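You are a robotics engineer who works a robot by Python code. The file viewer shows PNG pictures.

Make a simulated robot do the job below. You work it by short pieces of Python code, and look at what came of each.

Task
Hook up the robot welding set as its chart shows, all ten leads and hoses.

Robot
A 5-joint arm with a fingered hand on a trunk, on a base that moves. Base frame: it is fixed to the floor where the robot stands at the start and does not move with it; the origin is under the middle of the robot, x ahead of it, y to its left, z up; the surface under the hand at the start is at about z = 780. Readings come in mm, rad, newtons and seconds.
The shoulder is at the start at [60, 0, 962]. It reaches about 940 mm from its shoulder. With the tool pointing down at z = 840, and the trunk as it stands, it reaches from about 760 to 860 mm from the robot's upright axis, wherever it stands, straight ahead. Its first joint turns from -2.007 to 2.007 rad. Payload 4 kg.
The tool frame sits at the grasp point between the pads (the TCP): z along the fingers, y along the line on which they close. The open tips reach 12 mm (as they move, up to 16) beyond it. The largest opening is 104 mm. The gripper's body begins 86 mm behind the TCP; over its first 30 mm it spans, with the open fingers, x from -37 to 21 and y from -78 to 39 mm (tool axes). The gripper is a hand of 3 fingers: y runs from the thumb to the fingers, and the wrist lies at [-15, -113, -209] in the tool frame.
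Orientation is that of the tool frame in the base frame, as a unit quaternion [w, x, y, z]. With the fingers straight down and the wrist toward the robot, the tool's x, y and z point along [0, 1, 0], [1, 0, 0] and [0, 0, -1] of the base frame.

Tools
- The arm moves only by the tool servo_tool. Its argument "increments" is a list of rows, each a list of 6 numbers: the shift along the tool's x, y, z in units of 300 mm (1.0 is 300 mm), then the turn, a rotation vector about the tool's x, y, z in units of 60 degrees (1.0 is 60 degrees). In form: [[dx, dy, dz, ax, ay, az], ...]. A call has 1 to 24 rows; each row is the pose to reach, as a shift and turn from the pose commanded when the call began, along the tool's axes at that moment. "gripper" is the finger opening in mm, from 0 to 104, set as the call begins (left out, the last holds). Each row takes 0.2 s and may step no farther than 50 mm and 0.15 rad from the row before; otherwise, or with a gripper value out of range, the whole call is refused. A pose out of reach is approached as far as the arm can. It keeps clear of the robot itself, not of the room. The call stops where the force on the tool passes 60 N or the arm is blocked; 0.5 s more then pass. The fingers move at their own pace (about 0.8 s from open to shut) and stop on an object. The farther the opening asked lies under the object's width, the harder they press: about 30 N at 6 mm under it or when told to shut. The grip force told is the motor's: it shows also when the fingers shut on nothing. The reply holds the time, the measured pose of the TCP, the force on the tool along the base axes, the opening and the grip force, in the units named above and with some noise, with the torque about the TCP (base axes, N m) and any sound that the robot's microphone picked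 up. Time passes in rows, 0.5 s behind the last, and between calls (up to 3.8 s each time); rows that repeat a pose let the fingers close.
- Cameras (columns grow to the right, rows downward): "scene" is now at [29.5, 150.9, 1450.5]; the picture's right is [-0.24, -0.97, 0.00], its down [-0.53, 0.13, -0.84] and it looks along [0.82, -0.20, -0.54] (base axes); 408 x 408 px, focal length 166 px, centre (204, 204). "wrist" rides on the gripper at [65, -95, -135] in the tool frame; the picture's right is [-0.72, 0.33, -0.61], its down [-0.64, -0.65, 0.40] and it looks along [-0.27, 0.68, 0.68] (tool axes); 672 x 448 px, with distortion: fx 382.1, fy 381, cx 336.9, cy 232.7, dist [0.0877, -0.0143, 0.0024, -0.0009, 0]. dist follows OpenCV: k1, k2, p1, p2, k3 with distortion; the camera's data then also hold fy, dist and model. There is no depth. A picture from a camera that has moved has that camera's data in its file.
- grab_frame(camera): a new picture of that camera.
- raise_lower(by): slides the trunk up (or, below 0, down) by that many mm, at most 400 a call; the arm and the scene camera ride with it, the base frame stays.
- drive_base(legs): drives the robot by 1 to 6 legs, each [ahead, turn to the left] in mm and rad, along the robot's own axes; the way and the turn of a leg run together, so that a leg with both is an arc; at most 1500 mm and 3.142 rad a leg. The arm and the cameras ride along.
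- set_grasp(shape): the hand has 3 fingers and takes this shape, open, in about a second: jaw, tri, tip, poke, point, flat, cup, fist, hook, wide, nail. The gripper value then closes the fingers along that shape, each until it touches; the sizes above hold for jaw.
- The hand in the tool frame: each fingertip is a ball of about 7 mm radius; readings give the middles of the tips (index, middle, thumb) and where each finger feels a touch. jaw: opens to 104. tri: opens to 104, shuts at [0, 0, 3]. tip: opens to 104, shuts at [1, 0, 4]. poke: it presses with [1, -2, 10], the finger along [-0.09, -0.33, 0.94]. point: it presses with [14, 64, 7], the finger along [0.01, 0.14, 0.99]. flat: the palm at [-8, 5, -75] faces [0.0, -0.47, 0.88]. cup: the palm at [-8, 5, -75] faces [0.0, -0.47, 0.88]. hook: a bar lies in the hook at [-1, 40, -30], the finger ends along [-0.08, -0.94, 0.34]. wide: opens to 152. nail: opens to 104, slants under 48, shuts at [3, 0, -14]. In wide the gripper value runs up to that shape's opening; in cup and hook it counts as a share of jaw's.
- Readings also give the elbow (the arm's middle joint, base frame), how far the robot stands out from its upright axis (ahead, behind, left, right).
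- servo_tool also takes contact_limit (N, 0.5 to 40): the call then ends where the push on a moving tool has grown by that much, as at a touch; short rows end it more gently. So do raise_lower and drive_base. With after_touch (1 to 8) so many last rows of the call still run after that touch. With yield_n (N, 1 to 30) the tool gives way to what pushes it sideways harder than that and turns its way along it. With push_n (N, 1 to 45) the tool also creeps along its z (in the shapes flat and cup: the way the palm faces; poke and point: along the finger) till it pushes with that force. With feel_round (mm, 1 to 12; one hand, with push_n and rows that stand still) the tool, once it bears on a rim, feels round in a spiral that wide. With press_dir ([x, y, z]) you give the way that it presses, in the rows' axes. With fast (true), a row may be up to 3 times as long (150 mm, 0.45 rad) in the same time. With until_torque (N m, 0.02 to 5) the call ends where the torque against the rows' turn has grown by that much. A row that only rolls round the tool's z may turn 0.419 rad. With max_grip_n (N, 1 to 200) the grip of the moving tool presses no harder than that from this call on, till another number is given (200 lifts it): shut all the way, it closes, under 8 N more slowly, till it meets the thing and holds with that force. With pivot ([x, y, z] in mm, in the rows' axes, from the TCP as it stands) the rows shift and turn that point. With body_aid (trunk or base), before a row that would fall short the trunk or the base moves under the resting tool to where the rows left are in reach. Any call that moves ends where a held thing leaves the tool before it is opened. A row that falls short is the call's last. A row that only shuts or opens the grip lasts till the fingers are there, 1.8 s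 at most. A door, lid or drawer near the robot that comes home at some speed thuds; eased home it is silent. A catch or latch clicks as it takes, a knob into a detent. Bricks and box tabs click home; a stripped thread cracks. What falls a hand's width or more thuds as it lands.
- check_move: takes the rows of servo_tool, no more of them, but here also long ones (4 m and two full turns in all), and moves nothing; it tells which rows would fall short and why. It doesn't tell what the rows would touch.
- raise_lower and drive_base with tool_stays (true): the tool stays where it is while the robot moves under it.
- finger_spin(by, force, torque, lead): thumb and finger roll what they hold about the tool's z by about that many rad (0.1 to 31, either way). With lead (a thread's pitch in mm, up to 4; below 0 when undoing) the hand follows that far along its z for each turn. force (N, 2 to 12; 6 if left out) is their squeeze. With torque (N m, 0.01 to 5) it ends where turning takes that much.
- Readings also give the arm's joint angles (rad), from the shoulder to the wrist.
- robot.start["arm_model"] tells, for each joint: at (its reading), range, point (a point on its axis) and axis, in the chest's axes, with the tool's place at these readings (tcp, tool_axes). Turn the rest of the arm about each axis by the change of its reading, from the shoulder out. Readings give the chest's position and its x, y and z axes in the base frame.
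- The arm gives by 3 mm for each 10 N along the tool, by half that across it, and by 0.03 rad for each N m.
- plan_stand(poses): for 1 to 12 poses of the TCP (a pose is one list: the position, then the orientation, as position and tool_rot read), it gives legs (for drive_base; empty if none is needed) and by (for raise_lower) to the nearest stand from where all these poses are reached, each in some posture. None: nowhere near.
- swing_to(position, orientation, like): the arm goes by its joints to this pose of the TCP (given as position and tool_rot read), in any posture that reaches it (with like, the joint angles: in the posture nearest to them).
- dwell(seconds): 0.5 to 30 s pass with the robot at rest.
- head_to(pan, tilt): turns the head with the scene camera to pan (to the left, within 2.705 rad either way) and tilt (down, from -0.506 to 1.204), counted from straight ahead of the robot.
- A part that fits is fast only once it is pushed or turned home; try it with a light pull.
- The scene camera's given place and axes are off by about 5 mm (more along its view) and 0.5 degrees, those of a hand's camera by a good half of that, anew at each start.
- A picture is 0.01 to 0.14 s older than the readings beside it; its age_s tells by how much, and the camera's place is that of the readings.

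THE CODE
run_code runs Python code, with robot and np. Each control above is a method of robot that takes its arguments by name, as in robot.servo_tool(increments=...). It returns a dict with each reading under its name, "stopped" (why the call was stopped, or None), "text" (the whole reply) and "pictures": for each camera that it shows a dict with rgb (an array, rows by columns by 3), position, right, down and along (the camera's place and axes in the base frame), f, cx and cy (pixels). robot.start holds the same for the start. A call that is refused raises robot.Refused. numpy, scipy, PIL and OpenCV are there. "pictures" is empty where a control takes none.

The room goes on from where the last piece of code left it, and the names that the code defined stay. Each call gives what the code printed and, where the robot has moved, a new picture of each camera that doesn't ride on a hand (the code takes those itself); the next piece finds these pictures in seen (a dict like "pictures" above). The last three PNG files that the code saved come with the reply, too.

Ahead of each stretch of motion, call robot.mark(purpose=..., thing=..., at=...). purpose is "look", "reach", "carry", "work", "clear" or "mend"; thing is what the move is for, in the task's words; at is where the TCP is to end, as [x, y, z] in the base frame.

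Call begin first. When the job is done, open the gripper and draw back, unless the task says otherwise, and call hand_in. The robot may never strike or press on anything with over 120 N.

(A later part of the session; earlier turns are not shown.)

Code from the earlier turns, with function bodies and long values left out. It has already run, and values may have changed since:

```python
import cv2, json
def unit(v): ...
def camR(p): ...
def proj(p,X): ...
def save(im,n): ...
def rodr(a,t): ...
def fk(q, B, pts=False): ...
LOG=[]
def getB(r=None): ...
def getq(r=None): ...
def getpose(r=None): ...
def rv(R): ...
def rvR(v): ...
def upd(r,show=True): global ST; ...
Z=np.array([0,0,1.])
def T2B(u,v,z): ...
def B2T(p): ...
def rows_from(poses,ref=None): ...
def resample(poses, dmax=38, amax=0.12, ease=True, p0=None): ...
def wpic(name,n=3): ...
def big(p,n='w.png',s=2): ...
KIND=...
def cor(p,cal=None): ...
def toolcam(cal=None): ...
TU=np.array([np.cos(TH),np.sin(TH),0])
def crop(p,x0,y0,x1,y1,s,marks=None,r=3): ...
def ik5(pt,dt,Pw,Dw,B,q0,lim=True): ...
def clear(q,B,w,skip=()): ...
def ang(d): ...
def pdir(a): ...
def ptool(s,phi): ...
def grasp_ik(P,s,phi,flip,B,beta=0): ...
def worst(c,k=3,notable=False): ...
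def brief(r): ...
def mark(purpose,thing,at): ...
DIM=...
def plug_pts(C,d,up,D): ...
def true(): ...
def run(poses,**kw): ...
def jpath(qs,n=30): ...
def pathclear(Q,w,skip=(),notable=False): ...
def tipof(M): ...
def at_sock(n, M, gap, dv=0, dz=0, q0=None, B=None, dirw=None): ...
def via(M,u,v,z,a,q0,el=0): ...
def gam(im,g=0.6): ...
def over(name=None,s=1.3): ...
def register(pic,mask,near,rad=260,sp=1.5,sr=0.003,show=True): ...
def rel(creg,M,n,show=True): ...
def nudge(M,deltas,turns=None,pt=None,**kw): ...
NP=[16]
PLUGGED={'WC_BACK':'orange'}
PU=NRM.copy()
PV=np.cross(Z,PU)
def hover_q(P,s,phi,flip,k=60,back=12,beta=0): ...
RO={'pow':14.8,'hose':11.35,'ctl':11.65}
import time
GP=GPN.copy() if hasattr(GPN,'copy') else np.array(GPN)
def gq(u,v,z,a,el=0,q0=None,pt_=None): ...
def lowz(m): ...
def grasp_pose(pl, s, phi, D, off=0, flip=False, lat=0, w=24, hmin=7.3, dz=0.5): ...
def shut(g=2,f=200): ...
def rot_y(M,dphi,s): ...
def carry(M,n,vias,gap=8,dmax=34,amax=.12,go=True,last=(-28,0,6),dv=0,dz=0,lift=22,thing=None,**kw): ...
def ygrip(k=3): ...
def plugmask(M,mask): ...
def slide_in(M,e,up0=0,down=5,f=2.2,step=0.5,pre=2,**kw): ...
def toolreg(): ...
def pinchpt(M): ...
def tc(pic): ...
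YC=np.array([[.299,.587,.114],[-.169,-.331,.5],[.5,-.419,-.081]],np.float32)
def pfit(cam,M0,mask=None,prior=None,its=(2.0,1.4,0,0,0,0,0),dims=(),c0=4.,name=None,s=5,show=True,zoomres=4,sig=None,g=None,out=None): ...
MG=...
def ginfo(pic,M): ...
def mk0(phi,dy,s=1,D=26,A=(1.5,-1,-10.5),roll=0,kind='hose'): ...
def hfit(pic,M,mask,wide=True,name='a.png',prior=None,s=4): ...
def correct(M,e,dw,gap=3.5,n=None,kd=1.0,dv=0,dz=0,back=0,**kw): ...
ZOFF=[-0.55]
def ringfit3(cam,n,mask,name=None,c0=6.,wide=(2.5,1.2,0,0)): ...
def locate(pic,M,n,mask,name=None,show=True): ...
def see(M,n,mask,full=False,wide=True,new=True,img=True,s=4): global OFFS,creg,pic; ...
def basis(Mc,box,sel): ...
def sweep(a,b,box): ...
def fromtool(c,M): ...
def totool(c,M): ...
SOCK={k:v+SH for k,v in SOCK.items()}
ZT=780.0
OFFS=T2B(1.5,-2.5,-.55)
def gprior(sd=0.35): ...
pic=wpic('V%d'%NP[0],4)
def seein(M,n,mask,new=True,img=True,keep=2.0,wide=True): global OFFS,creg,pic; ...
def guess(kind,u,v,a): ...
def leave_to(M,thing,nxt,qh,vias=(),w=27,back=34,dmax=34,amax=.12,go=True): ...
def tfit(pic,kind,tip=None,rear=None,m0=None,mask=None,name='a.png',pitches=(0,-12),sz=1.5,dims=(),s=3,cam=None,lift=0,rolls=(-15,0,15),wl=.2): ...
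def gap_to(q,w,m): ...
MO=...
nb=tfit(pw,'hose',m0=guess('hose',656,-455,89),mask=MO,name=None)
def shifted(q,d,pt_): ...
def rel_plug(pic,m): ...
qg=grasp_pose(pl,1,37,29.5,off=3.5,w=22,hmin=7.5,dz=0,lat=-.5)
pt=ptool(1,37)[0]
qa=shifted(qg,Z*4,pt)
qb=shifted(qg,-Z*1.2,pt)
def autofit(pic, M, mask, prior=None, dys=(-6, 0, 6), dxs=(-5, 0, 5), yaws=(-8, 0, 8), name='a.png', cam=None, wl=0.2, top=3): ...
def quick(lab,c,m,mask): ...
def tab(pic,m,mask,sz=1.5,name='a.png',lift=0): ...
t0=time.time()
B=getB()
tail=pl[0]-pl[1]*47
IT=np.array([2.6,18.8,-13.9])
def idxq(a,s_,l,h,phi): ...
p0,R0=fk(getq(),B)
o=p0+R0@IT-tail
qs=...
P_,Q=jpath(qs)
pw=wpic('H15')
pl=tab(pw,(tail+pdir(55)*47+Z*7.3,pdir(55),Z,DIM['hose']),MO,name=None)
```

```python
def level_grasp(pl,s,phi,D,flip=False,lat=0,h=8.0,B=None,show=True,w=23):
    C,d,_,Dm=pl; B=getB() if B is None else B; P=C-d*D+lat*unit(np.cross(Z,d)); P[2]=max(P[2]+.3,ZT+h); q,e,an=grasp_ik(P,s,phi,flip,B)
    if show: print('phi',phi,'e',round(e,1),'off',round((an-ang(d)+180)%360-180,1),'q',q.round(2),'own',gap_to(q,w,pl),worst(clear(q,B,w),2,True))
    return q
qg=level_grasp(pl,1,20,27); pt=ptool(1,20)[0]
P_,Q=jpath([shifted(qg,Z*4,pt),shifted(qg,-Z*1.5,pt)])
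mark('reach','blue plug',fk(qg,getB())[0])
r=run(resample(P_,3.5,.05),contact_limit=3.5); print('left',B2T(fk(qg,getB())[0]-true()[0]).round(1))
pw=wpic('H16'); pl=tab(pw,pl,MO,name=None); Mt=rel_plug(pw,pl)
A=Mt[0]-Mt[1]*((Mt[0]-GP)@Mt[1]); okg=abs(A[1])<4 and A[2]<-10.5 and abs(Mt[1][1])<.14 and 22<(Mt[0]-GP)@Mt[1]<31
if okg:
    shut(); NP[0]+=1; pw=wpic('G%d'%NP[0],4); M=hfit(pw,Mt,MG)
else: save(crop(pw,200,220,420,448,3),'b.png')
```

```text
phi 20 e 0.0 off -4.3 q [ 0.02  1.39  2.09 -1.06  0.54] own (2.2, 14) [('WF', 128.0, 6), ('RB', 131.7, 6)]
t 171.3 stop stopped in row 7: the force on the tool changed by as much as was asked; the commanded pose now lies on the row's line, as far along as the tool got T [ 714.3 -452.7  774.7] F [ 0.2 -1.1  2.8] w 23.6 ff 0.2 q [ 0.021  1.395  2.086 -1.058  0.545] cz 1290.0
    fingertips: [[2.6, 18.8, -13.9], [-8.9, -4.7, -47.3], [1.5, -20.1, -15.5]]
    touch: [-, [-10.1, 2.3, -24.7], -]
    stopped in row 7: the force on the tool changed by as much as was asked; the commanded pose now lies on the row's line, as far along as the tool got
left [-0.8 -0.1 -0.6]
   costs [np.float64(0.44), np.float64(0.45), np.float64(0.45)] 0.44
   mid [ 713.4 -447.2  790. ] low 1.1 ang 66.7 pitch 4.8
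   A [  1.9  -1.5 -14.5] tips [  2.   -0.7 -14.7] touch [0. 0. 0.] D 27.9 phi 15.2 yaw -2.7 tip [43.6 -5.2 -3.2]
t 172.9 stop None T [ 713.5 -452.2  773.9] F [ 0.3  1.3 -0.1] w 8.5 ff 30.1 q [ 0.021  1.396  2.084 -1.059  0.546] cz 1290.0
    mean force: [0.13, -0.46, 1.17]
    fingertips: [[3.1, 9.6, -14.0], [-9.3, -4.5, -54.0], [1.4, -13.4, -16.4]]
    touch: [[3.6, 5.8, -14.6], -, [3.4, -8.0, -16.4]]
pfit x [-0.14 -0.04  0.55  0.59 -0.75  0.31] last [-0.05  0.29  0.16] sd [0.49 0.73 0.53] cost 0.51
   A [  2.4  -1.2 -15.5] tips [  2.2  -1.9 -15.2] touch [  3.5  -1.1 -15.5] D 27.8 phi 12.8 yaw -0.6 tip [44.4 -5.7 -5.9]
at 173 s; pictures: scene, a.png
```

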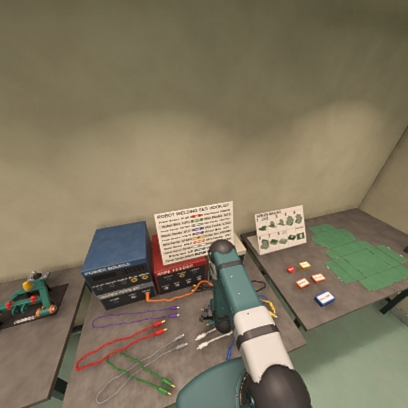

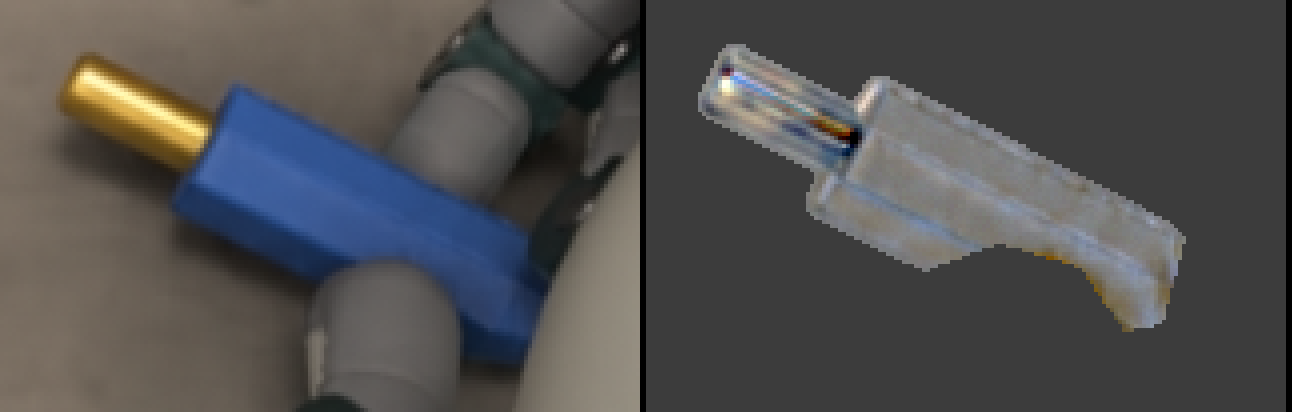

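```python
def pivot(M,s,lean,shift=(0,0,0),f=8,dz=-0.3,mask=None,step=4.,thing=None,look=True):
    global pw
    B=getB(); q=getq(); p0,R0=fk(q,B); G=p0+R0@GP; zt=R0.T@Z; phi0=np.degrees(np.arctan2(s*zt[0],-zt[2])); n=int(max(3,abs(lean-phi0)/step+1.5)); out=[]
    for x in (1-np.cos(np.linspace(0,np.pi,n+1)[1:]))/2*.5+np.linspace(0,.5,n+1)[1:]:
        q,e=ik5(GP,ptool(s,phi0+(lean-phi0)*x)[1],G+np.array(shift)*x+Z*dz*min(1,2*x),Z,B,q); out.append(fk(q,B))
    if thing: mark('work',thing,out[-1][0])
    r=upd(robot.servo_tool(increments=rows_from(out,(p0,R0)),max_grip_n=f),False); brief(r)
    r=upd(robot.servo_tool(increments=[[0]*6]*2,max_grip_n=200),False); brief(r)
    ph=np.degrees(np.arcsin(M[1][2])); M=rot_y(M,(lean-5 if lean>phi0 else lean)-ph,s)
    if look: NP[0]+=1; pw=wpic('G%d'%NP[0],4); M=autofit(pw,M,mask,prior=gprior(),dys=(-3,3),dxs=(-2,2),yaws=(-6,6),top=2); ginfo(pw,M)
    return M
M=pivot(M,1,39,shift=unit(np.cross(pl[1],Z))*7,mask=MG,thing='blue plug')
carry(M,'WF_COLD',[(760,-370,850,42)],go=False)
```

```text
t 174.7 stop None T [ 721.8 -451.   776.4] F [-0.7  0.6  2.9] w 8.6 ff 8.8 q [ 0.033  1.527  2.047 -1.332  0.935] cz 1290.0
    fingertips: [[4.0, 10.6, -12.5], [-9.5, -3.2, -58.8], [1.7, -14.2, -15.7]]
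    touch: [[3.0, 5.7, -13.8], -, [2.6, -7.8, -15.6]]
t 175.3 stop None T [ 721.9 -451.1  776. ] F [ 0.5 -0.9  2.4] w 7.5 ff 30.1 q [ 0.033  1.527  2.047 -1.332  0.934] cz 1290.0
    mean force: [0.08, -0.44, 2.76]
    fingertips: [[2.9, 9.5, -14.1], [-8.7, -2.6, -58.3], [1.7, -13.8, -15.0]]
    touch: [[2.6, 6.3, -13.8], -, [2.5, -8.4, -13.1]]
   costs [np.float64(0.45), np.float64(0.45)] 0.45
   A [  2.8  -1.3 -15.6] tips [  2.3  -2.2 -14.6] touch [  2.6  -1.1 -13.4] D 27.4 phi 22.5 yaw -1.9 tip [42.3 -5.4  0.9]
rows 17 [('WF', 13.8, (54, 90)), ('table', 32.1, (2, 90)), ('chart', 43.8, (54, 90))] q range [-0.44  1.09  1.63 -1.33  0.93] [0.03 1.53 2.11 0.02 2.3 ] home [('WF', -6.9, 54), ('chart', 21.0, 54)]
[[737.0, -424.0, 820.0], [760.0, -424.0, 841.0], [784.0, -418.0, 854.0], [790.0, -409.0, 856.0], [788.0, -400.0, 856.0], [781.0, -390.0, 855.0], [771.0, -380.0, 854.0], [757.0, -365.0, 848.0], [759.0, -348.0, 845.0], [769.0, -332.0, 844.0], [780.0, -317.0, 843.0], [792.0, -301.0, 843.0], [805.0, -284.0, 843.0], [820.0, -266.0, 843.0], [840.0, -247.0, 843.0], [862.0, -242.0, 839.0], [873.0, -244.0, 836.0]]
at 175 s; pictures: scene, a.png
```

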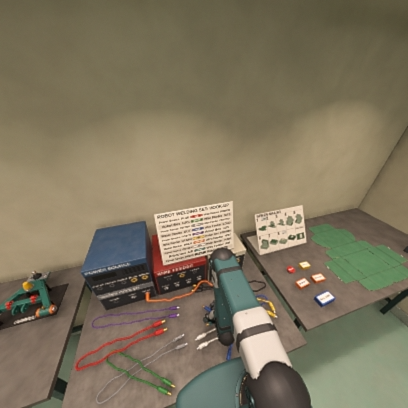

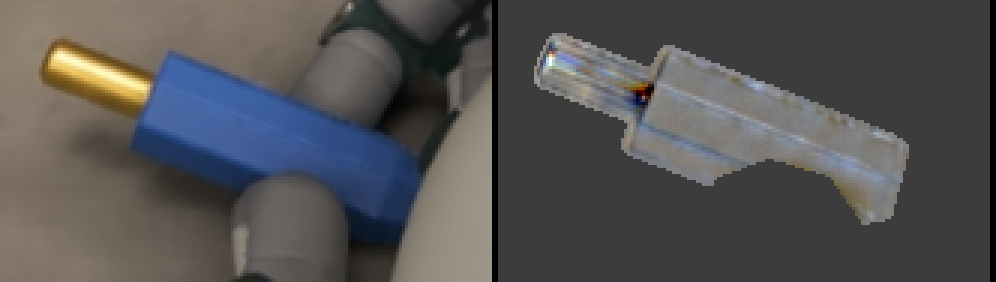

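```python
def virt(M,phimin):
    ph=np.degrees(np.arcsin(M[1][2])); s=np.sign(M[1][0])
    if ph>=phimin: return M
    Rr=rodr(np.array([0,1.,0]),-s*np.radians(phimin-ph)); d=Rr@M[1]; return (tipof(M)-d*M[3]['Lp'],d,Rr@M[2],M[3])
Mv=virt(M,29); B=getB(); q=getq(); p0,R0=fk(q,B)
q1=shifted(q,Z*24,M[1]); q2=via(Mv,795,-335,858,40,q1)
P_,Q=jpath([q1,q2]); print(pathclear(Q[30:],14),B2T(np.array([p+R@tipof(M) for p,R in P_[::10]])).round(0).tolist())
mark('carry','blue plug to wire feeder COLD',fk(at_sock('WF_COLD',Mv,-15)[0],B)[0])
run(resample(P_,26,.1)); over()
```

```text
[('table', 56.8, (2, 30)), ('WF', 75.7, (6, 15)), ('RB', 89.0, (6, 6))] [[741.0, -424.0, 803.0], [745.0, -424.0, 831.0], [773.0, -422.0, 855.0], [792.0, -411.0, 867.0], [803.0, -391.0, 869.0], [804.0, -365.0, 864.0], [795.0, -335.0, 858.0]]
t 178.1 stop None T [ 761.8 -353.4  838.3] F [-0.6 -1.3 -0.8] w 7.3 ff 29.2 q [-0.19   1.112  2.03  -0.394  1.384] cz 1290.0
    fingertips: [[2.9, 9.5, -14.1], [-8.7, -2.6, -58.3], [1.7, -13.8, -15.0]]
    touch: [[2.3, 5.4, -14.0], -, [3.0, -8.0, -15.3]]
at 178 s; pictures: scene, o2.png
```

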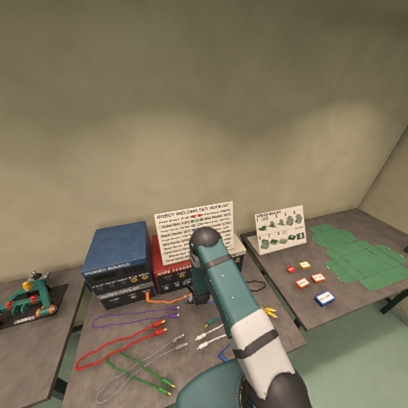

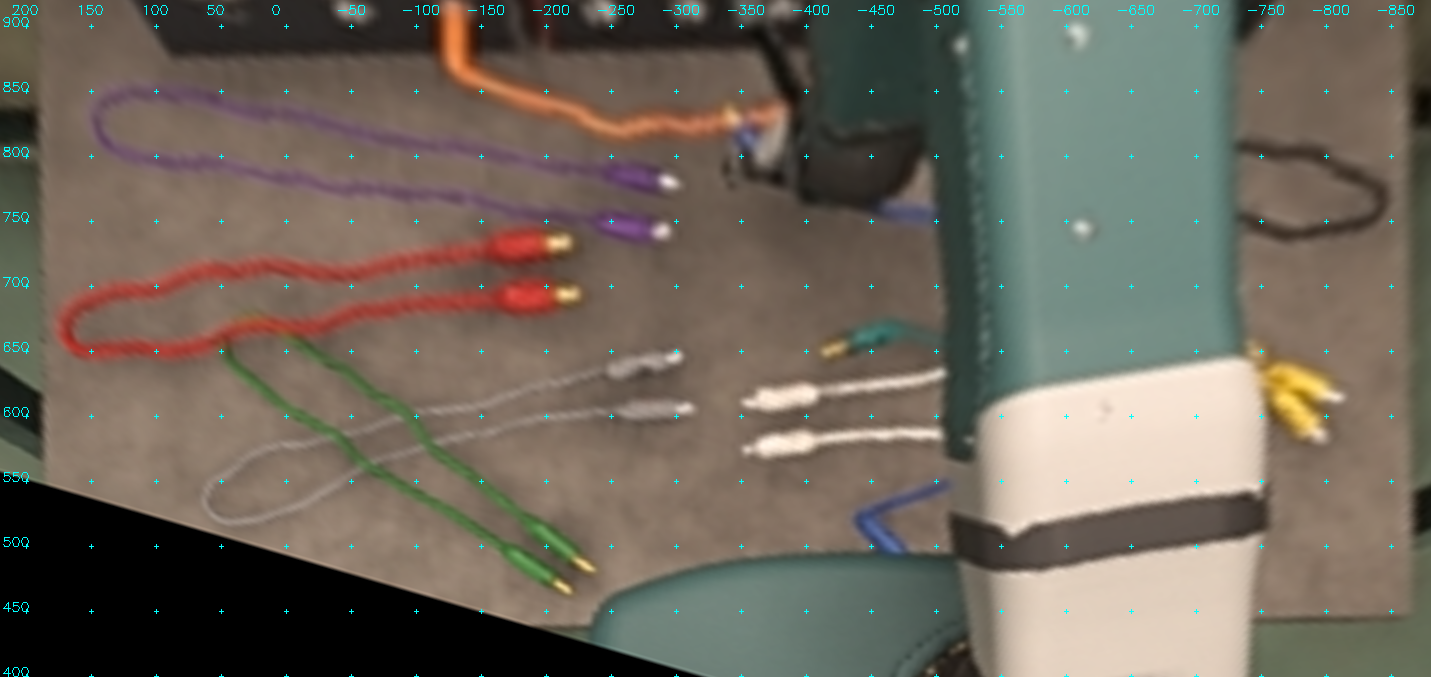

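```python
def see(M,n,mask,full=False,wide=True,new=True,img=True,s=3,auto=False):
    global pic,creg,OFFS
    if new: NP[0]+=1; pic=wpic('V%d'%NP[0],6)
    if full: big(pic)
    if auto: M=autofit(pic,M,mask,prior=gprior(),dys=(-4,4),dxs=(-2,2),yaws=(-8,8),top=2,name=None); wide=False
    M=hfit(pic,M,mask,wide,name='a.png' if img else None,s=s); creg=locate(pic,M,n,mask); OFFS=creg['position']-cor(pic)['position']
    p,R,e=rel(creg,M,n); d=R@M[1]; return M,e,np.degrees([d@PV,d[2]])
carry(Mv,'WF_COLD',[],gap=7,lift=0,dmax=26,amax=.11)
OFFS=T2B(.5,-1,-.55)
M,e,dw=see(M,'WF_COLD',MG,auto=True,full=True)
```

```text
rows 10 [('table', 27.4, (2, 30)), ('WF', 28.1, (54, 30)), ('PS', 55.4, (27, 30))] q range [-0.46  1.11  1.67 -0.39  1.38] [-0.19  1.24  2.03 -0.13  2.41] home [('WF', 5.8, 54), ('table', 27.5, 2)]
t 180.5 stop None T [ 837.2 -230.2  822.9] F [-0.1 -1.8 -0.9] w 7.2 ff 29.6 q [-0.431  1.237  1.667 -0.126  2.382] cz 1290.0
    fingertips: [[2.9, 9.5, -14.1], [-8.7, -2.6, -58.3], [2.4, -13.1, -16.6]]
    touch: [[3.3, 5.4, -14.6], -, [1.6, -7.0, -15.0]]
   costs [np.float64(0.72), np.float64(0.74)] 0.72
pfit x [-0.02 -0.    0.06 -0.02 -0.29 -0.05] last [ 0.08 -0.2   0.  ] sd [0.45 0.96 0.37] cost 0.718
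   A [  2.5  -0.9 -14.6] tips [  2.6  -1.8 -15.4] touch [  2.4  -0.8 -14.8] D 26.6 phi 20.1 yaw -2.7 tip [41.8 -5.3 -0.2]
   cam offset [ 2.1  1.7 -0.4] dr -0.1 res 4.9 ray [ 0.25  0.24 -0.94]
   tip(depth,left,up) [-5.4  2.8 -0.9] dir [-6.4  6. ]
at 181 s; pictures: scene, w.png, a.png
```

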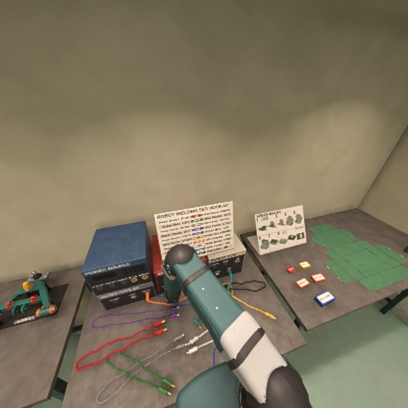

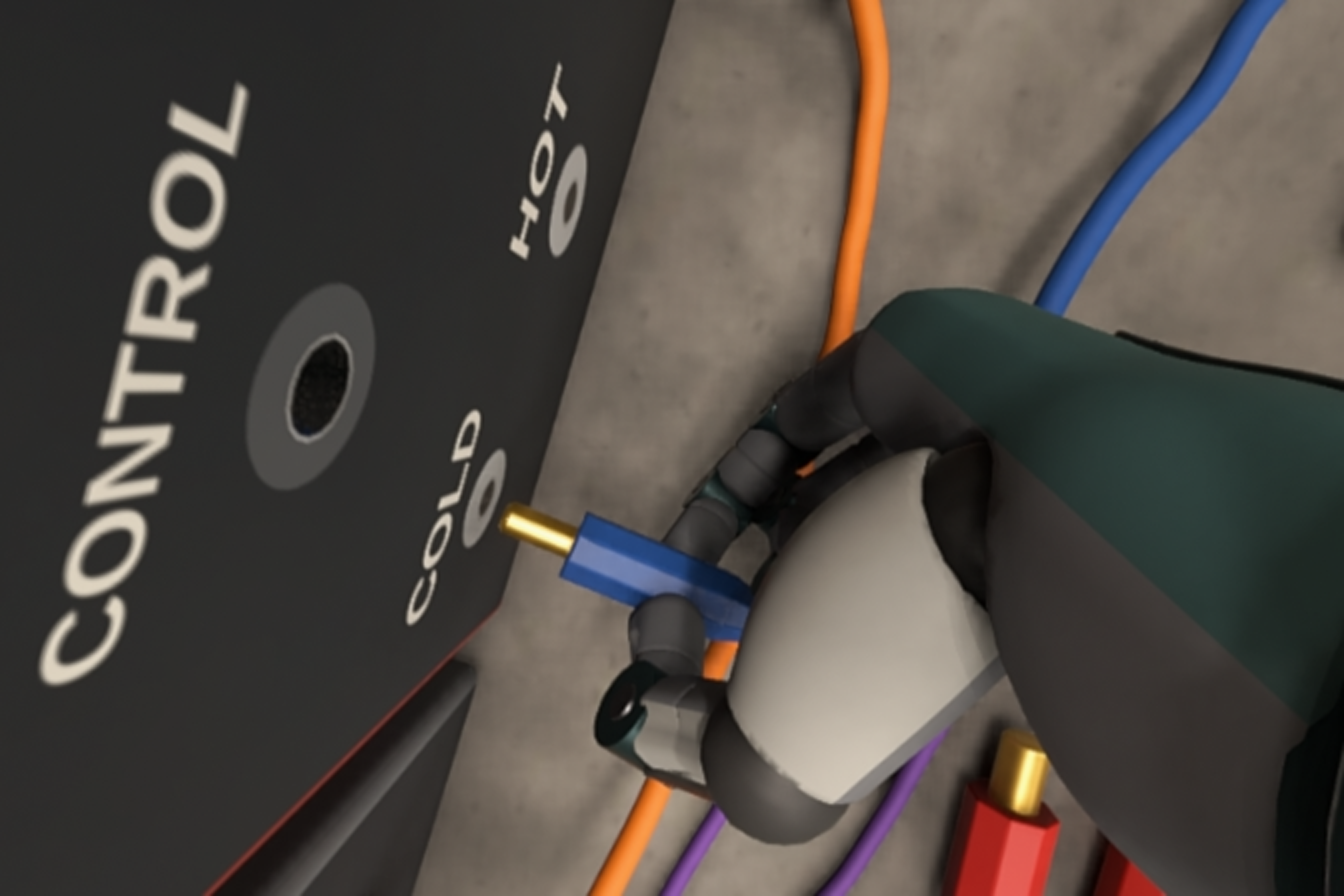

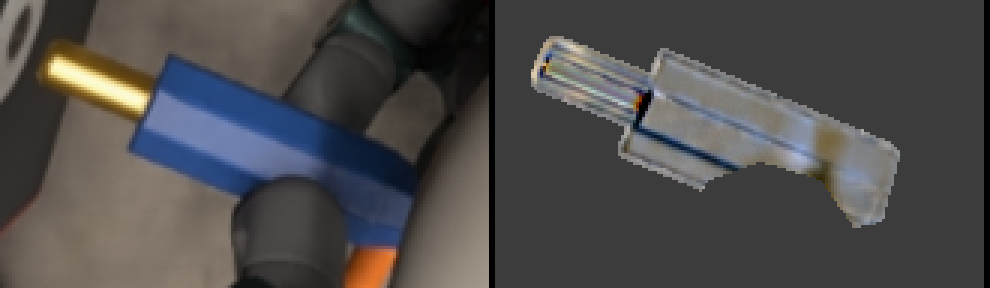

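```python
def cross(M,n,mask):
    cr=register(pic,plugmask(M,mask),SOCK[n],rad=150); return rel(cr,M,n)[2]
e2=cross(M,'WF_COLD',MG)
def poke(M,e,dw,depth=5.5,lim=3,dv=0,dz=0):
    g=-e[0]; tl=np.tan(np.radians(dw))*.5; l,u=dv-e[1],dz-e[2]; ds=[(min(1,g*.2),l*.6,u*.6),(max(g-3,g*.3),l,u),(g-1.8,l,u)]+[(g+k,l+tl[0]*k,u+tl[1]*k) for k in np.linspace(0,depth,5)]
    p0,R0=fk(getq(),getB()); r=nudge(M,ds,contact_limit=lim); p1,R1=fk(getq(),getB()); m=(p1+R1@tipof(M))-(p0+R0@tipof(M)); dep=e[0]+m@PU
    print('   now about',np.round([dep,e[1]+m@PV,e[2]+m[2]],1)); return dep
mark('work','blue plug into wire feeder COLD',getpose()[0]+TU*21)
dep=poke(M,(e+e2)/2 if np.abs(e-e2).max()<1.5 else e,dw)
if dep>2.5: M,e,dw=seein(M,'WF_COLD',MG,keep=15.5-dep-2,wide=False)
else: M,e,dw=see(M,'WF_COLD',MG)
```

```text
reg [1.7 1.  1.1] [ 0.01 -0.17 -0.03] sd [0.  0.  0.1] 6353 4.3
   tip(depth,left,up) [-5.8  2.   0.6] dir [-6.4  6.2]
t 182.8 stop stopped in row 8: the force on the tool changed by as much as was asked; the commanded pose now lies on the row's line, as far along as the tool got T [ 843.2 -231.6  822.2] F [-1.4 -2.1  0.1] w 7.2 ff 29.5 q [-0.422  1.239  1.653 -0.113  2.372] cz 1290.0
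    fingertips: [[2.9, 9.5, -14.1], [-8.7, -2.6, -58.3], [1.2, -12.9, -16.1]]
    touch: [[3.4, 6.1, -13.6], -, [2.2, -7.9, -15.5]]
    stopped in row 8: the force on the tool changed by as much as was asked; the commanded pose now lies on the row's line, as far along as the tool got
   now about [-0.  -0.1 -0.2]
pfit x [-0.1  -0.01 -0.85 -0.1   2.4  -0.24] last [-0.12  0.47 -0.  ] sd [0.44 1.   0.37] cost 0.754
   A [  2.1  -0.9 -14.9] tips [  2.   -1.7 -15.1] touch [  2.8  -0.9 -14.6] D 26.8 phi 19.3 yaw -1.3 tip [41.6 -6.1 -0.9]
   cam offset [ 2.3  1.5 -0.5] dr -0.04 res 5.5 ray [ 0.21  0.24 -0.95]
   tip(depth,left,up) [-0.6 -0.8  2.3] dir [-6.2  7.4]
at 183 s; pictures: scene, a.png
```

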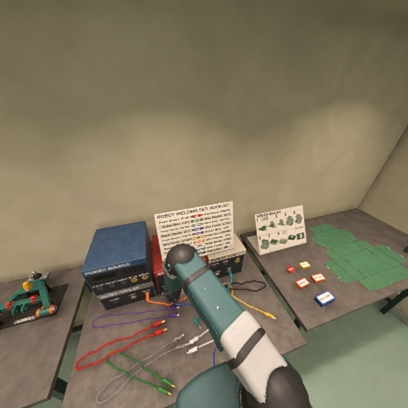

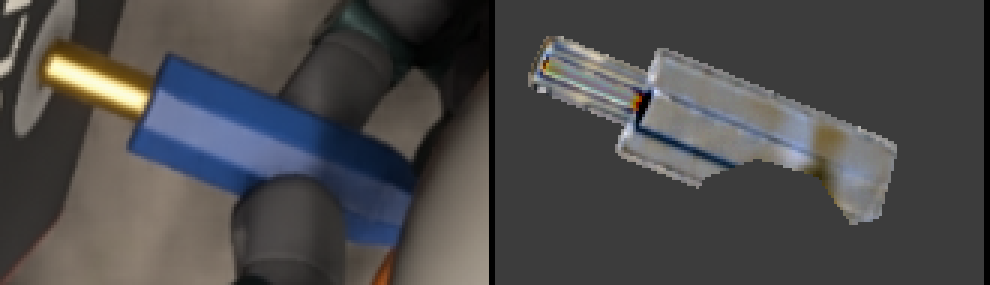

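```python
DR0={'hose':-0.06,'ctl':-0.06,'pow':-0.06}
def locate(pic,M,n,mask,name=None,show=True,tex=True):
    mh=plugmask(M,mask); c0=cor(pic); c=dict(c0,position=c0['position']+OFFS); o=ringfit3(c,n,mh,name=name); vz=unit(SOCK[n]-c['position']); rg=np.linalg.norm(SOCK[n]-c['position'])
    ct=None
    if tex and vz@PU>0.16:
        try:
            ct=register(pic,mh,SOCK[n],rad=150,show=False)
            if np.linalg.norm(rv(camR(ct)@camR(c0).T))>np.radians(.9): ct=None
        except Exception: ct=None
    if o is None:
        if show: print('   no ring','texture used' if ct else '')
        return ct or c
    cr,sh,dr,rs=o; r0=np.linalg.norm(SOCK[n]-cr['position']); t=cr['position']-c0['position']
    est=[(r0-(ZOFF[0]-t[2])*vz[2],0.9),(r0*(1-(dr-DR0[KIND[n]])/RO[KIND[n]]),1.0)]
    if ct is not None: est.append((np.linalg.norm(SOCK[n]-ct['position']),0.7))
    E=np.array(est); rr=np.average(E[:,0],weights=E[:,1]**-2); cr=dict(cr,position=cr['position']-vz*(rr-r0))
    if show: print('   cam offset',B2T(cr['position']-c0['position']).round(1),'ranges',(E[:,0]-rr).round(1),'dr',round(dr,2),'ray',np.round([vz@PU,vz@PV,vz[2]],2))
    return cr
def hfit(pic,M,mask,wide=True,name='a.png',prior=None,s=4):
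    M=M[:3]+(DIM[[k for k in DIM if abs(DIM[k]['W']-M[3]['W'])<.7][0]],); pr=prior or gprior()
    if wide: M,cost=pfit(tc(pic),M,mask,prior=pr,its=(3,2.5,2,1.4,1,0),show=False)
    for k in range(4):
        M1,cost=pfit(tc(pic),M,mask,prior=pr,its=(0,)*5,name=name,s=s,show=False); ch=np.linalg.norm(tipof(M1)-tipof(M)); M=M1
        if ch<.15: break
    print('   cost',round(cost,2),'rounds',k+1,end=''); ginfo(pic,M); return M
M,e,dw=see(M,'WF_COLD',MG,new=False,wide=False,img=False)
slide_in(M,e,0,max(2.5,e[2]+.9),f=2.2,step=.45,pre=1)
M,e,dw=seein(M,'WF_COLD',MG,keep=8,wide=True)
```

```text
cost 0.75 rounds 2   A [  2.1  -0.9 -14.9] tips [  2.   -1.7 -15.1] touch [  2.8  -0.9 -14.6] D 26.7 phi 19.0 yaw -1.5 tip [41.7 -6.3 -1.1]
   cam offset [ 2.3  1.5 -0.6] ranges [ 0.  -0.1  0.1] dr -0.05 ray [ 0.21  0.24 -0.95]
   tip(depth,left,up) [-0.7 -0.9  2.6] dir [-6.3  7.8]
t 184.8 stop None T [ 843.5 -231.6  820. ] F [-0.5 -1.7 -0.6] w 7.2 ff 29.8 q [-0.424  1.248  1.642 -0.11   2.374] cz 1290.0
    fingertips: [[2.9, 9.5, -14.1], [-8.7, -2.6, -58.3], [1.2, -12.9, -16.1]]
    touch: [[2.8, 5.7, -14.7], -, [2.4, -8.3, -14.4]]
   moved [ 0.7  1.4 -2.9] depth about 0.1
   A [  2.1  -1.  -15. ] tips [  2.   -1.7 -15.1] touch [  2.6  -1.3 -14.6] D 26.7 phi 18.2 yaw -1.3 tip [41.9 -6.2 -1.9]
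   cam offset [ 0.7  0.7 -0.8] ranges [ 0.2  1.9 -1. ] dr -0.2 ray [ 0.2   0.23 -0.95]
   depth 0.7 of 15.5 axis at mouth [-0.7  1.6] dir [-7.1  8.2] pinch off [ 4.4 -4.3] [('WF', 20.4, 54)]
at 185 s; pictures: scene, a.png
```

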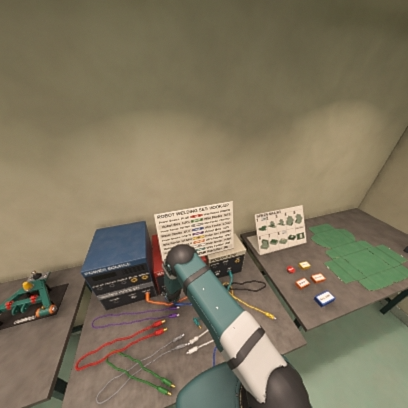

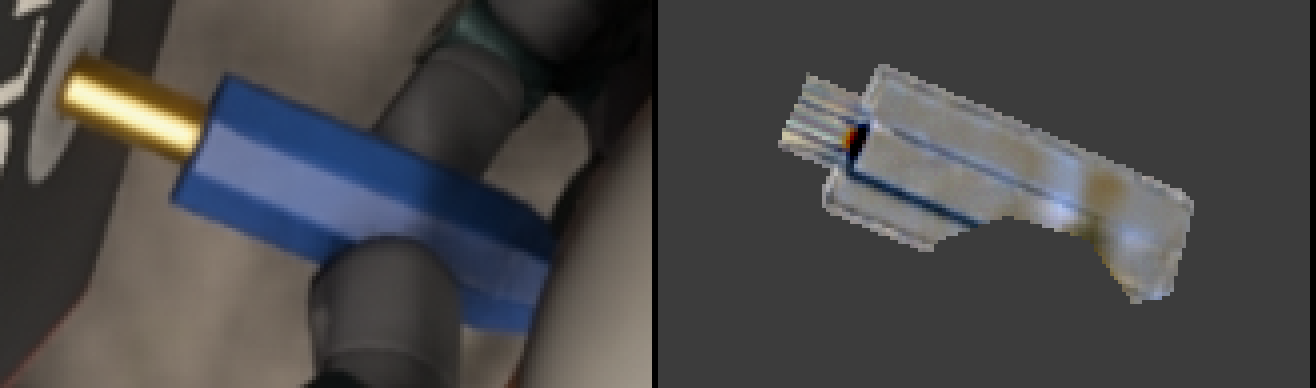

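```python
M,e,dw=see(M,'WF_COLD',MG,new=False,wide=False,img=False)
p0,R0=fk(getq(),getB()); l,u=np.clip(-e[1],-.8,.8),np.clip(-e[2],-.8,.8)
nudge(M,[(k,l-.05*k,u+.07*k) for k in (0,1,2,3,4,5)],contact_limit=4)
p1,R1=fk(getq(),getB()); dep=e[0]+((p1+R1@tipof(M))-(p0+R0@tipof(M)))@PU; print(dep)
def seein(M,n,mask,dep,new=True,img=True,wide=False):
    global pic,creg,OFFS
    if new: NP[0]+=1; pic=wpic('V%d'%NP[0],4)
    vis=M[3]['Lp']-dep; keep=vis-3.5
    for it in range(2):
        D=M[3]; mk_=mask.copy(); body,pin=plug_pts(M[0]+M[1]*max(keep,2.5),M[1],M[2],dict(D,Dp=D['Dp']+3,Lp=D['Lp']+2)); cv2.fillConvexPoly(mk_,cv2.convexHull(proj(toolcam(),pin).round().astype(np.int32)),0)
        M,cost=pfit(tc(pic),M,mk_,prior=gprior(),its=(3,2.5,2,1.4,1,0) if it==0 and wide else (1,0,0,0,0,0),name='a.png' if img else None,s=3,show=False)
    ginfo(pic,M); creg=locate(pic,M[:3]+(dict(M[3],Lp=min(M[3]['Lp'],vis+1)),),n,mask); p,R,e=rel(creg,M,n,False); d=R@M[1]; f=p+R@M[0]-SOCK[n]; f=f-d*(f@PU)/(d@PU); A=p+R@pinchpt(M)-SOCK[n]
    print('   depth',e[0].round(1),'of',round(M[3]['Lp'],1),'axis at mouth',np.round([f@PV,f[2]],1),'dir',np.degrees([d@PV,d[2]]).round(1),'pinch off',np.round([A@PV,A[2]],1),worst(clear(getq(),getB(),14),1))
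    return M,e,np.degrees([d@PV,d[2]])
M,e,dw=seein(M,'WF_COLD',MG,dep)
```

```text
cost 0.69 rounds 2   A [  2.1  -1.  -15. ] tips [  2.   -1.7 -15.1] touch [  2.6  -1.3 -14.6] D 26.6 phi 18.4 yaw -1.2 tip [41.8 -6.1 -1.7]
   cam offset [ 0.4  1.3 -1.6] ranges [ 1.  -0.5 -0.4] dr 0.01 ray [ 0.2   0.23 -0.95]
   tip(depth,left,up) [ 0.3 -0.1  0.7] dir [-7.  8.]
t 186.6 stop stopped in row 6: the force on the tool changed by as much as was asked; the commanded pose now lies on the row's line, as far along as the tool got T [ 846.  -231.1  820.4] F [-2.  -2.2 -0.2] w 7.0 ff 29.5 q [-0.421  1.255  1.63  -0.103  2.368] cz 1290.0
    fingertips: [[2.9, 9.5, -14.1], [-8.7, -2.6, -58.3], [1.2, -12.9, -16.1]]
    touch: [[2.5, 5.8, -14.3], -, [1.8, -8.5, -16.0]]
    stopped in row 6: the force on the tool changed by as much as was asked; the commanded pose now lies on the row's line, as far along as the tool got
2.50439130981677
   A [  2.1  -1.1 -15.1] tips [  2.   -1.7 -15.1] touch [  2.2  -1.4 -15.2] D 26.5 phi 18.5 yaw -1.7 tip [41.6 -6.6 -1.8]
   cam offset [1.3 2.6 0.3] ranges [-0.9  0.5  0.3] dr -0.18 ray [ 0.21  0.25 -0.95]
   depth 2.4 of 15.5 axis at mouth [ 0.4 -1.2] dir [-6.4  8.3] pinch off [ 4.9 -6.9] [('WF', 17.9, 54)]
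at 187 s; pictures: scene, a.png
```

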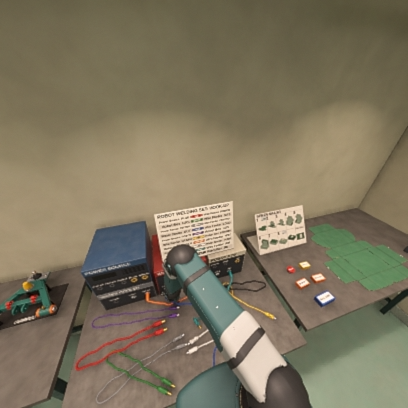

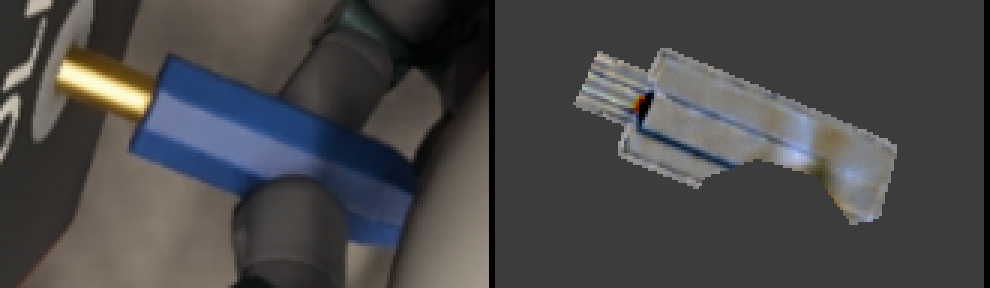

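```python
def square(M,n,phi,f=4,nr=6):
    s=np.sign(M[1][0]); ph=np.degrees(np.arcsin(M[1][2])); T=np.array(LOG[-1]['fingertips']); pl_=unit(T[0]-T[2]); dt=rodr(pl_,-s*np.radians(max(0,phi-ph)))@M[1]
    p,R=toolreg(); A=pinchpt(M); d=R@M[1]; L=-((p+R@A-SOCK[n])@PU); o=-d*L/(d@PU)
    B=getB(); q=getq(); p0,R0=fk(q,B); a0=p0+R0@A; d0=R0@dt; d1=R0@R.T@PU; out=[]
    for x in list((1-np.cos(np.linspace(0,np.pi,nr+1)[1:]))/2)+[1]:
        q,er=ik5(A,dt,a0+x*(-PV*(o@PV)-Z*o[2]),d0*(1-x)+d1*x,B,q); out.append(fk(q,B))
    print('   swing',np.round([-o@PV,-o[2]],1),'turn',np.degrees(np.arccos(min(1,d0@d1))).round(1))
    r=upd(robot.servo_tool(increments=rows_from(out,(p0,R0)),push_n=f,press_dir=[float(x) for x in R0.T@PU]),False); brief(r)
    p1,R1=fk(getq(),B); Rr=rvR(np.cross(M[1],dt)); return (A+dt*((M[0]-A)@M[1]),dt,Rr@M[2],M[3]),(p1+R1@A-a0)@PU
def home(M,dep,lim=24,over=7,dv=0,dz=0):
    tot=M[3]['Lp']-dep+over; ks=np.linspace(0,tot,max(3,int(tot/2.2)+1))[1:]; p0,R0=fk(getq(),getB())
    r=nudge(M,[(k,dv,dz) for k in ks],contact_limit=lim); p1,R1=fk(getq(),getB()); dep+=(p1+R1@GP-p0-R0@GP)@PU; print('   depth about',round(dep,1)); return r.get('heard'),dep
M,dd=square(M,'WF_COLD',31); dep=e[0]+dd; print(dep)
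M,e,dw=seein(M,'WF_COLD',MG,dep,wide=True,img=False)
```

```text
swing [-4.4  5.7] turn 3.5
t 188.3 stop None T [ 846.8 -233.7  825.6] F [-2.8 -0.  -4.3] w 6.3 ff 29.5 q [-0.421  1.237  1.641 -0.091  2.435] cz 1290.0
    fingertips: [[4.5, 10.4, -13.2], [-9.3, -1.7, -58.3], [0.5, -12.7, -14.7]]
    touch: [[4.3, 5.7, -14.1], -, [2.1, -7.9, -14.1]]
3.5804393637783645
   A [  2.6  -0.9 -14.1] tips [  2.5  -1.1 -14. ] touch [  3.2  -1.1 -14.1] D 25.7 phi 26.7 yaw 2.2 tip [39.  -6.8  4.4]
   cam offset [ 1.   2.1 -0.7] ranges [ 0.1 -0.1 -0.1] dr -0.09 ray [ 0.19  0.27 -0.94]
   depth 3.8 of 15.5 axis at mouth [ 0.1 -0. ] dir [-3.3  2.5] pinch off [ 2.3 -1.7] [('WF', 17.8, 54)]
at 188 s; pictures: scene
```

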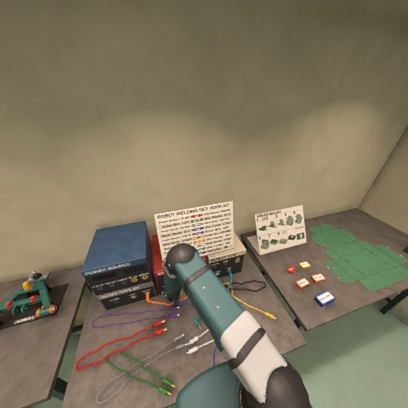

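```python
h,dep=home(M,e[0],dv=-1.5,dz=.5,lim=22,over=6)
NP[0]+=1; pic=wpic('V%d'%NP[0],2); save(gam(crop(pic,220,200,400,340,3),.8),'b.png'); over()
```

```text
t 190.3 stop None T [ 860.3 -237.7  824.6] F [-14.8   3.   -3. ] w 6.2 ff 29.7 q [-0.405  1.251  1.587 -0.037  2.419] cz 1289.0
    fingertips: [[4.5, 10.4, -13.2], [-9.3, -1.7, -58.3], [-1.9, -11.7, -15.1]]
    touch: [[4.3, 5.8, -11.6], -, [-0.3, -8.1, -13.2]]
    heard: snap
   depth about 16.3
at 190 s; pictures: scene, b.png, o2.png
```

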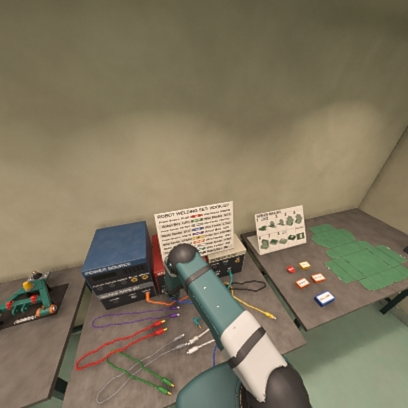

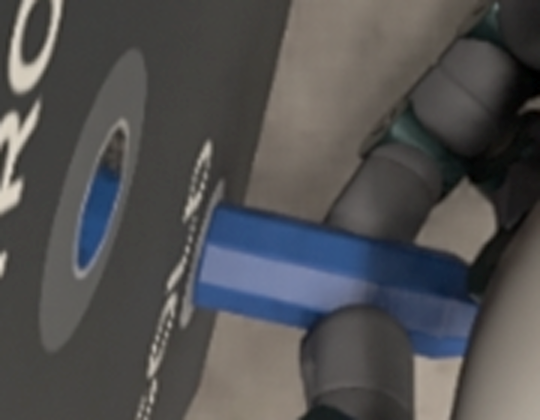

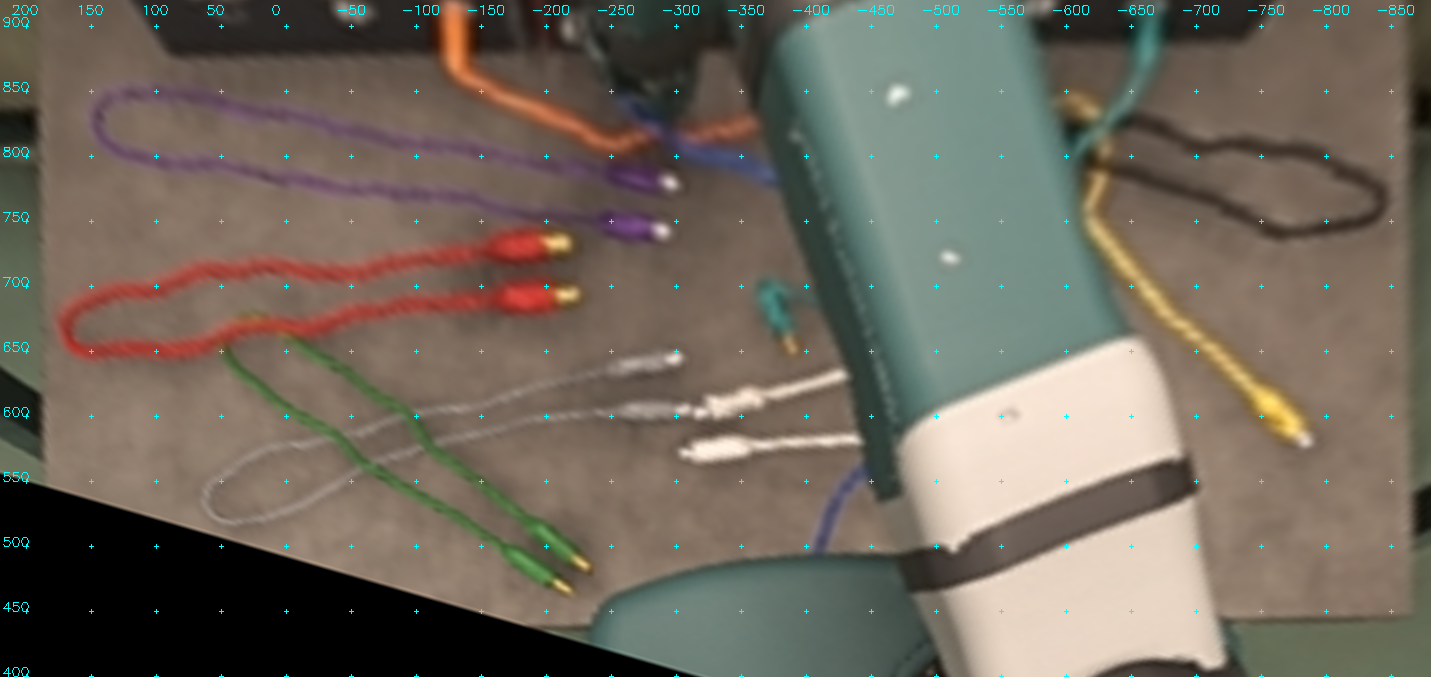

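```python
PLUGGED['WF_COLD']='blue'
g=guess('ctl',574,-335,92); qg=level_grasp(g,1,18,27); qh=hover_q(fk(qg,getB())[0]+fk(qg,getB())[1]@GP,1,18,False,k=55,back=14)
Mn=mk0(30,-.08,A=(2.5,-1,-14.5),kind='ctl')
for n in ('WC_PUMP','PS_COOLER'):
    q,e_=at_sock(n,Mn,-11); print(n,round(e_,1),q.round(2),worst(clear(q,getB(),27)))
leave_to(M,'blue plug','white plug',qh,vias=[gq(720,-300,900,45)])
pw=wpic('H17'); big(pw); over()
```

```text
phi 18 e 0.0 off -6.1 q [-0.36  1.52  2.29 -1.38  0.5 ] own (1.7, 24) [('WF_COLD', 233.4, 6), ('WF', 258.3, 6)]
WC_PUMP 0.0 [-0.78  1.5   0.97  0.18  2.77] [('PS', 9.1, 54), ('table', 26.6, 2), ('WC_BACK', 82.5, 41)]
PS_COOLER 0.0 [-0.82  1.19  1.14  0.31  2.81] [('PS', 12.6, 54), ('table', 171.9, 2), ('WC_BACK', 182.9, 9)]
path [('WF_COLD', 50.2, (0, 0)), ('table', 51.2, (0, 84)), ('WF', 62.0, (24, 0))]
t 192.8 stop None T [ 859.8 -238.3  826.2] F [ 0.6 -3.4  7.2] w 28.0 ff 0.1 q [-0.407  1.243  1.592 -0.024  2.412] cz 1290.1
    mean force: [0.8, -1.36, 3.89]
    fingertips: [[1.9, 21.4, -13.4], [-9.2, -4.0, -47.1], [2.3, -21.8, -14.9]]
    touch: [-, [-12.0, 7.2, -24.2], -]
t 198.1 stop None T [ 676.  -317.6  863.5] F [-0.8  0.8  0.1] w 27.4 ff 0.1 q [-0.314  1.007  2.25  -0.494  0.997] cz 1290.6
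    fingertips: [[1.9, 21.4, -13.4], [-9.1, -3.2, -47.1], [1.7, -21.2, -14.2]]
t 200.4 stop None T [ 574.4 -372.4  825.3] F [-0.  -0.1 -1. ] w 27.4 ff 0.1 q [-0.253  1.388  2.464 -1.415  0.494] cz 1290.6
    fingertips: [[1.9, 21.4, -13.4], [-9.1, -3.2, -47.1], [1.7, -21.2, -14.2]]
at 200 s; pictures: scene, w.png, o2.png
```

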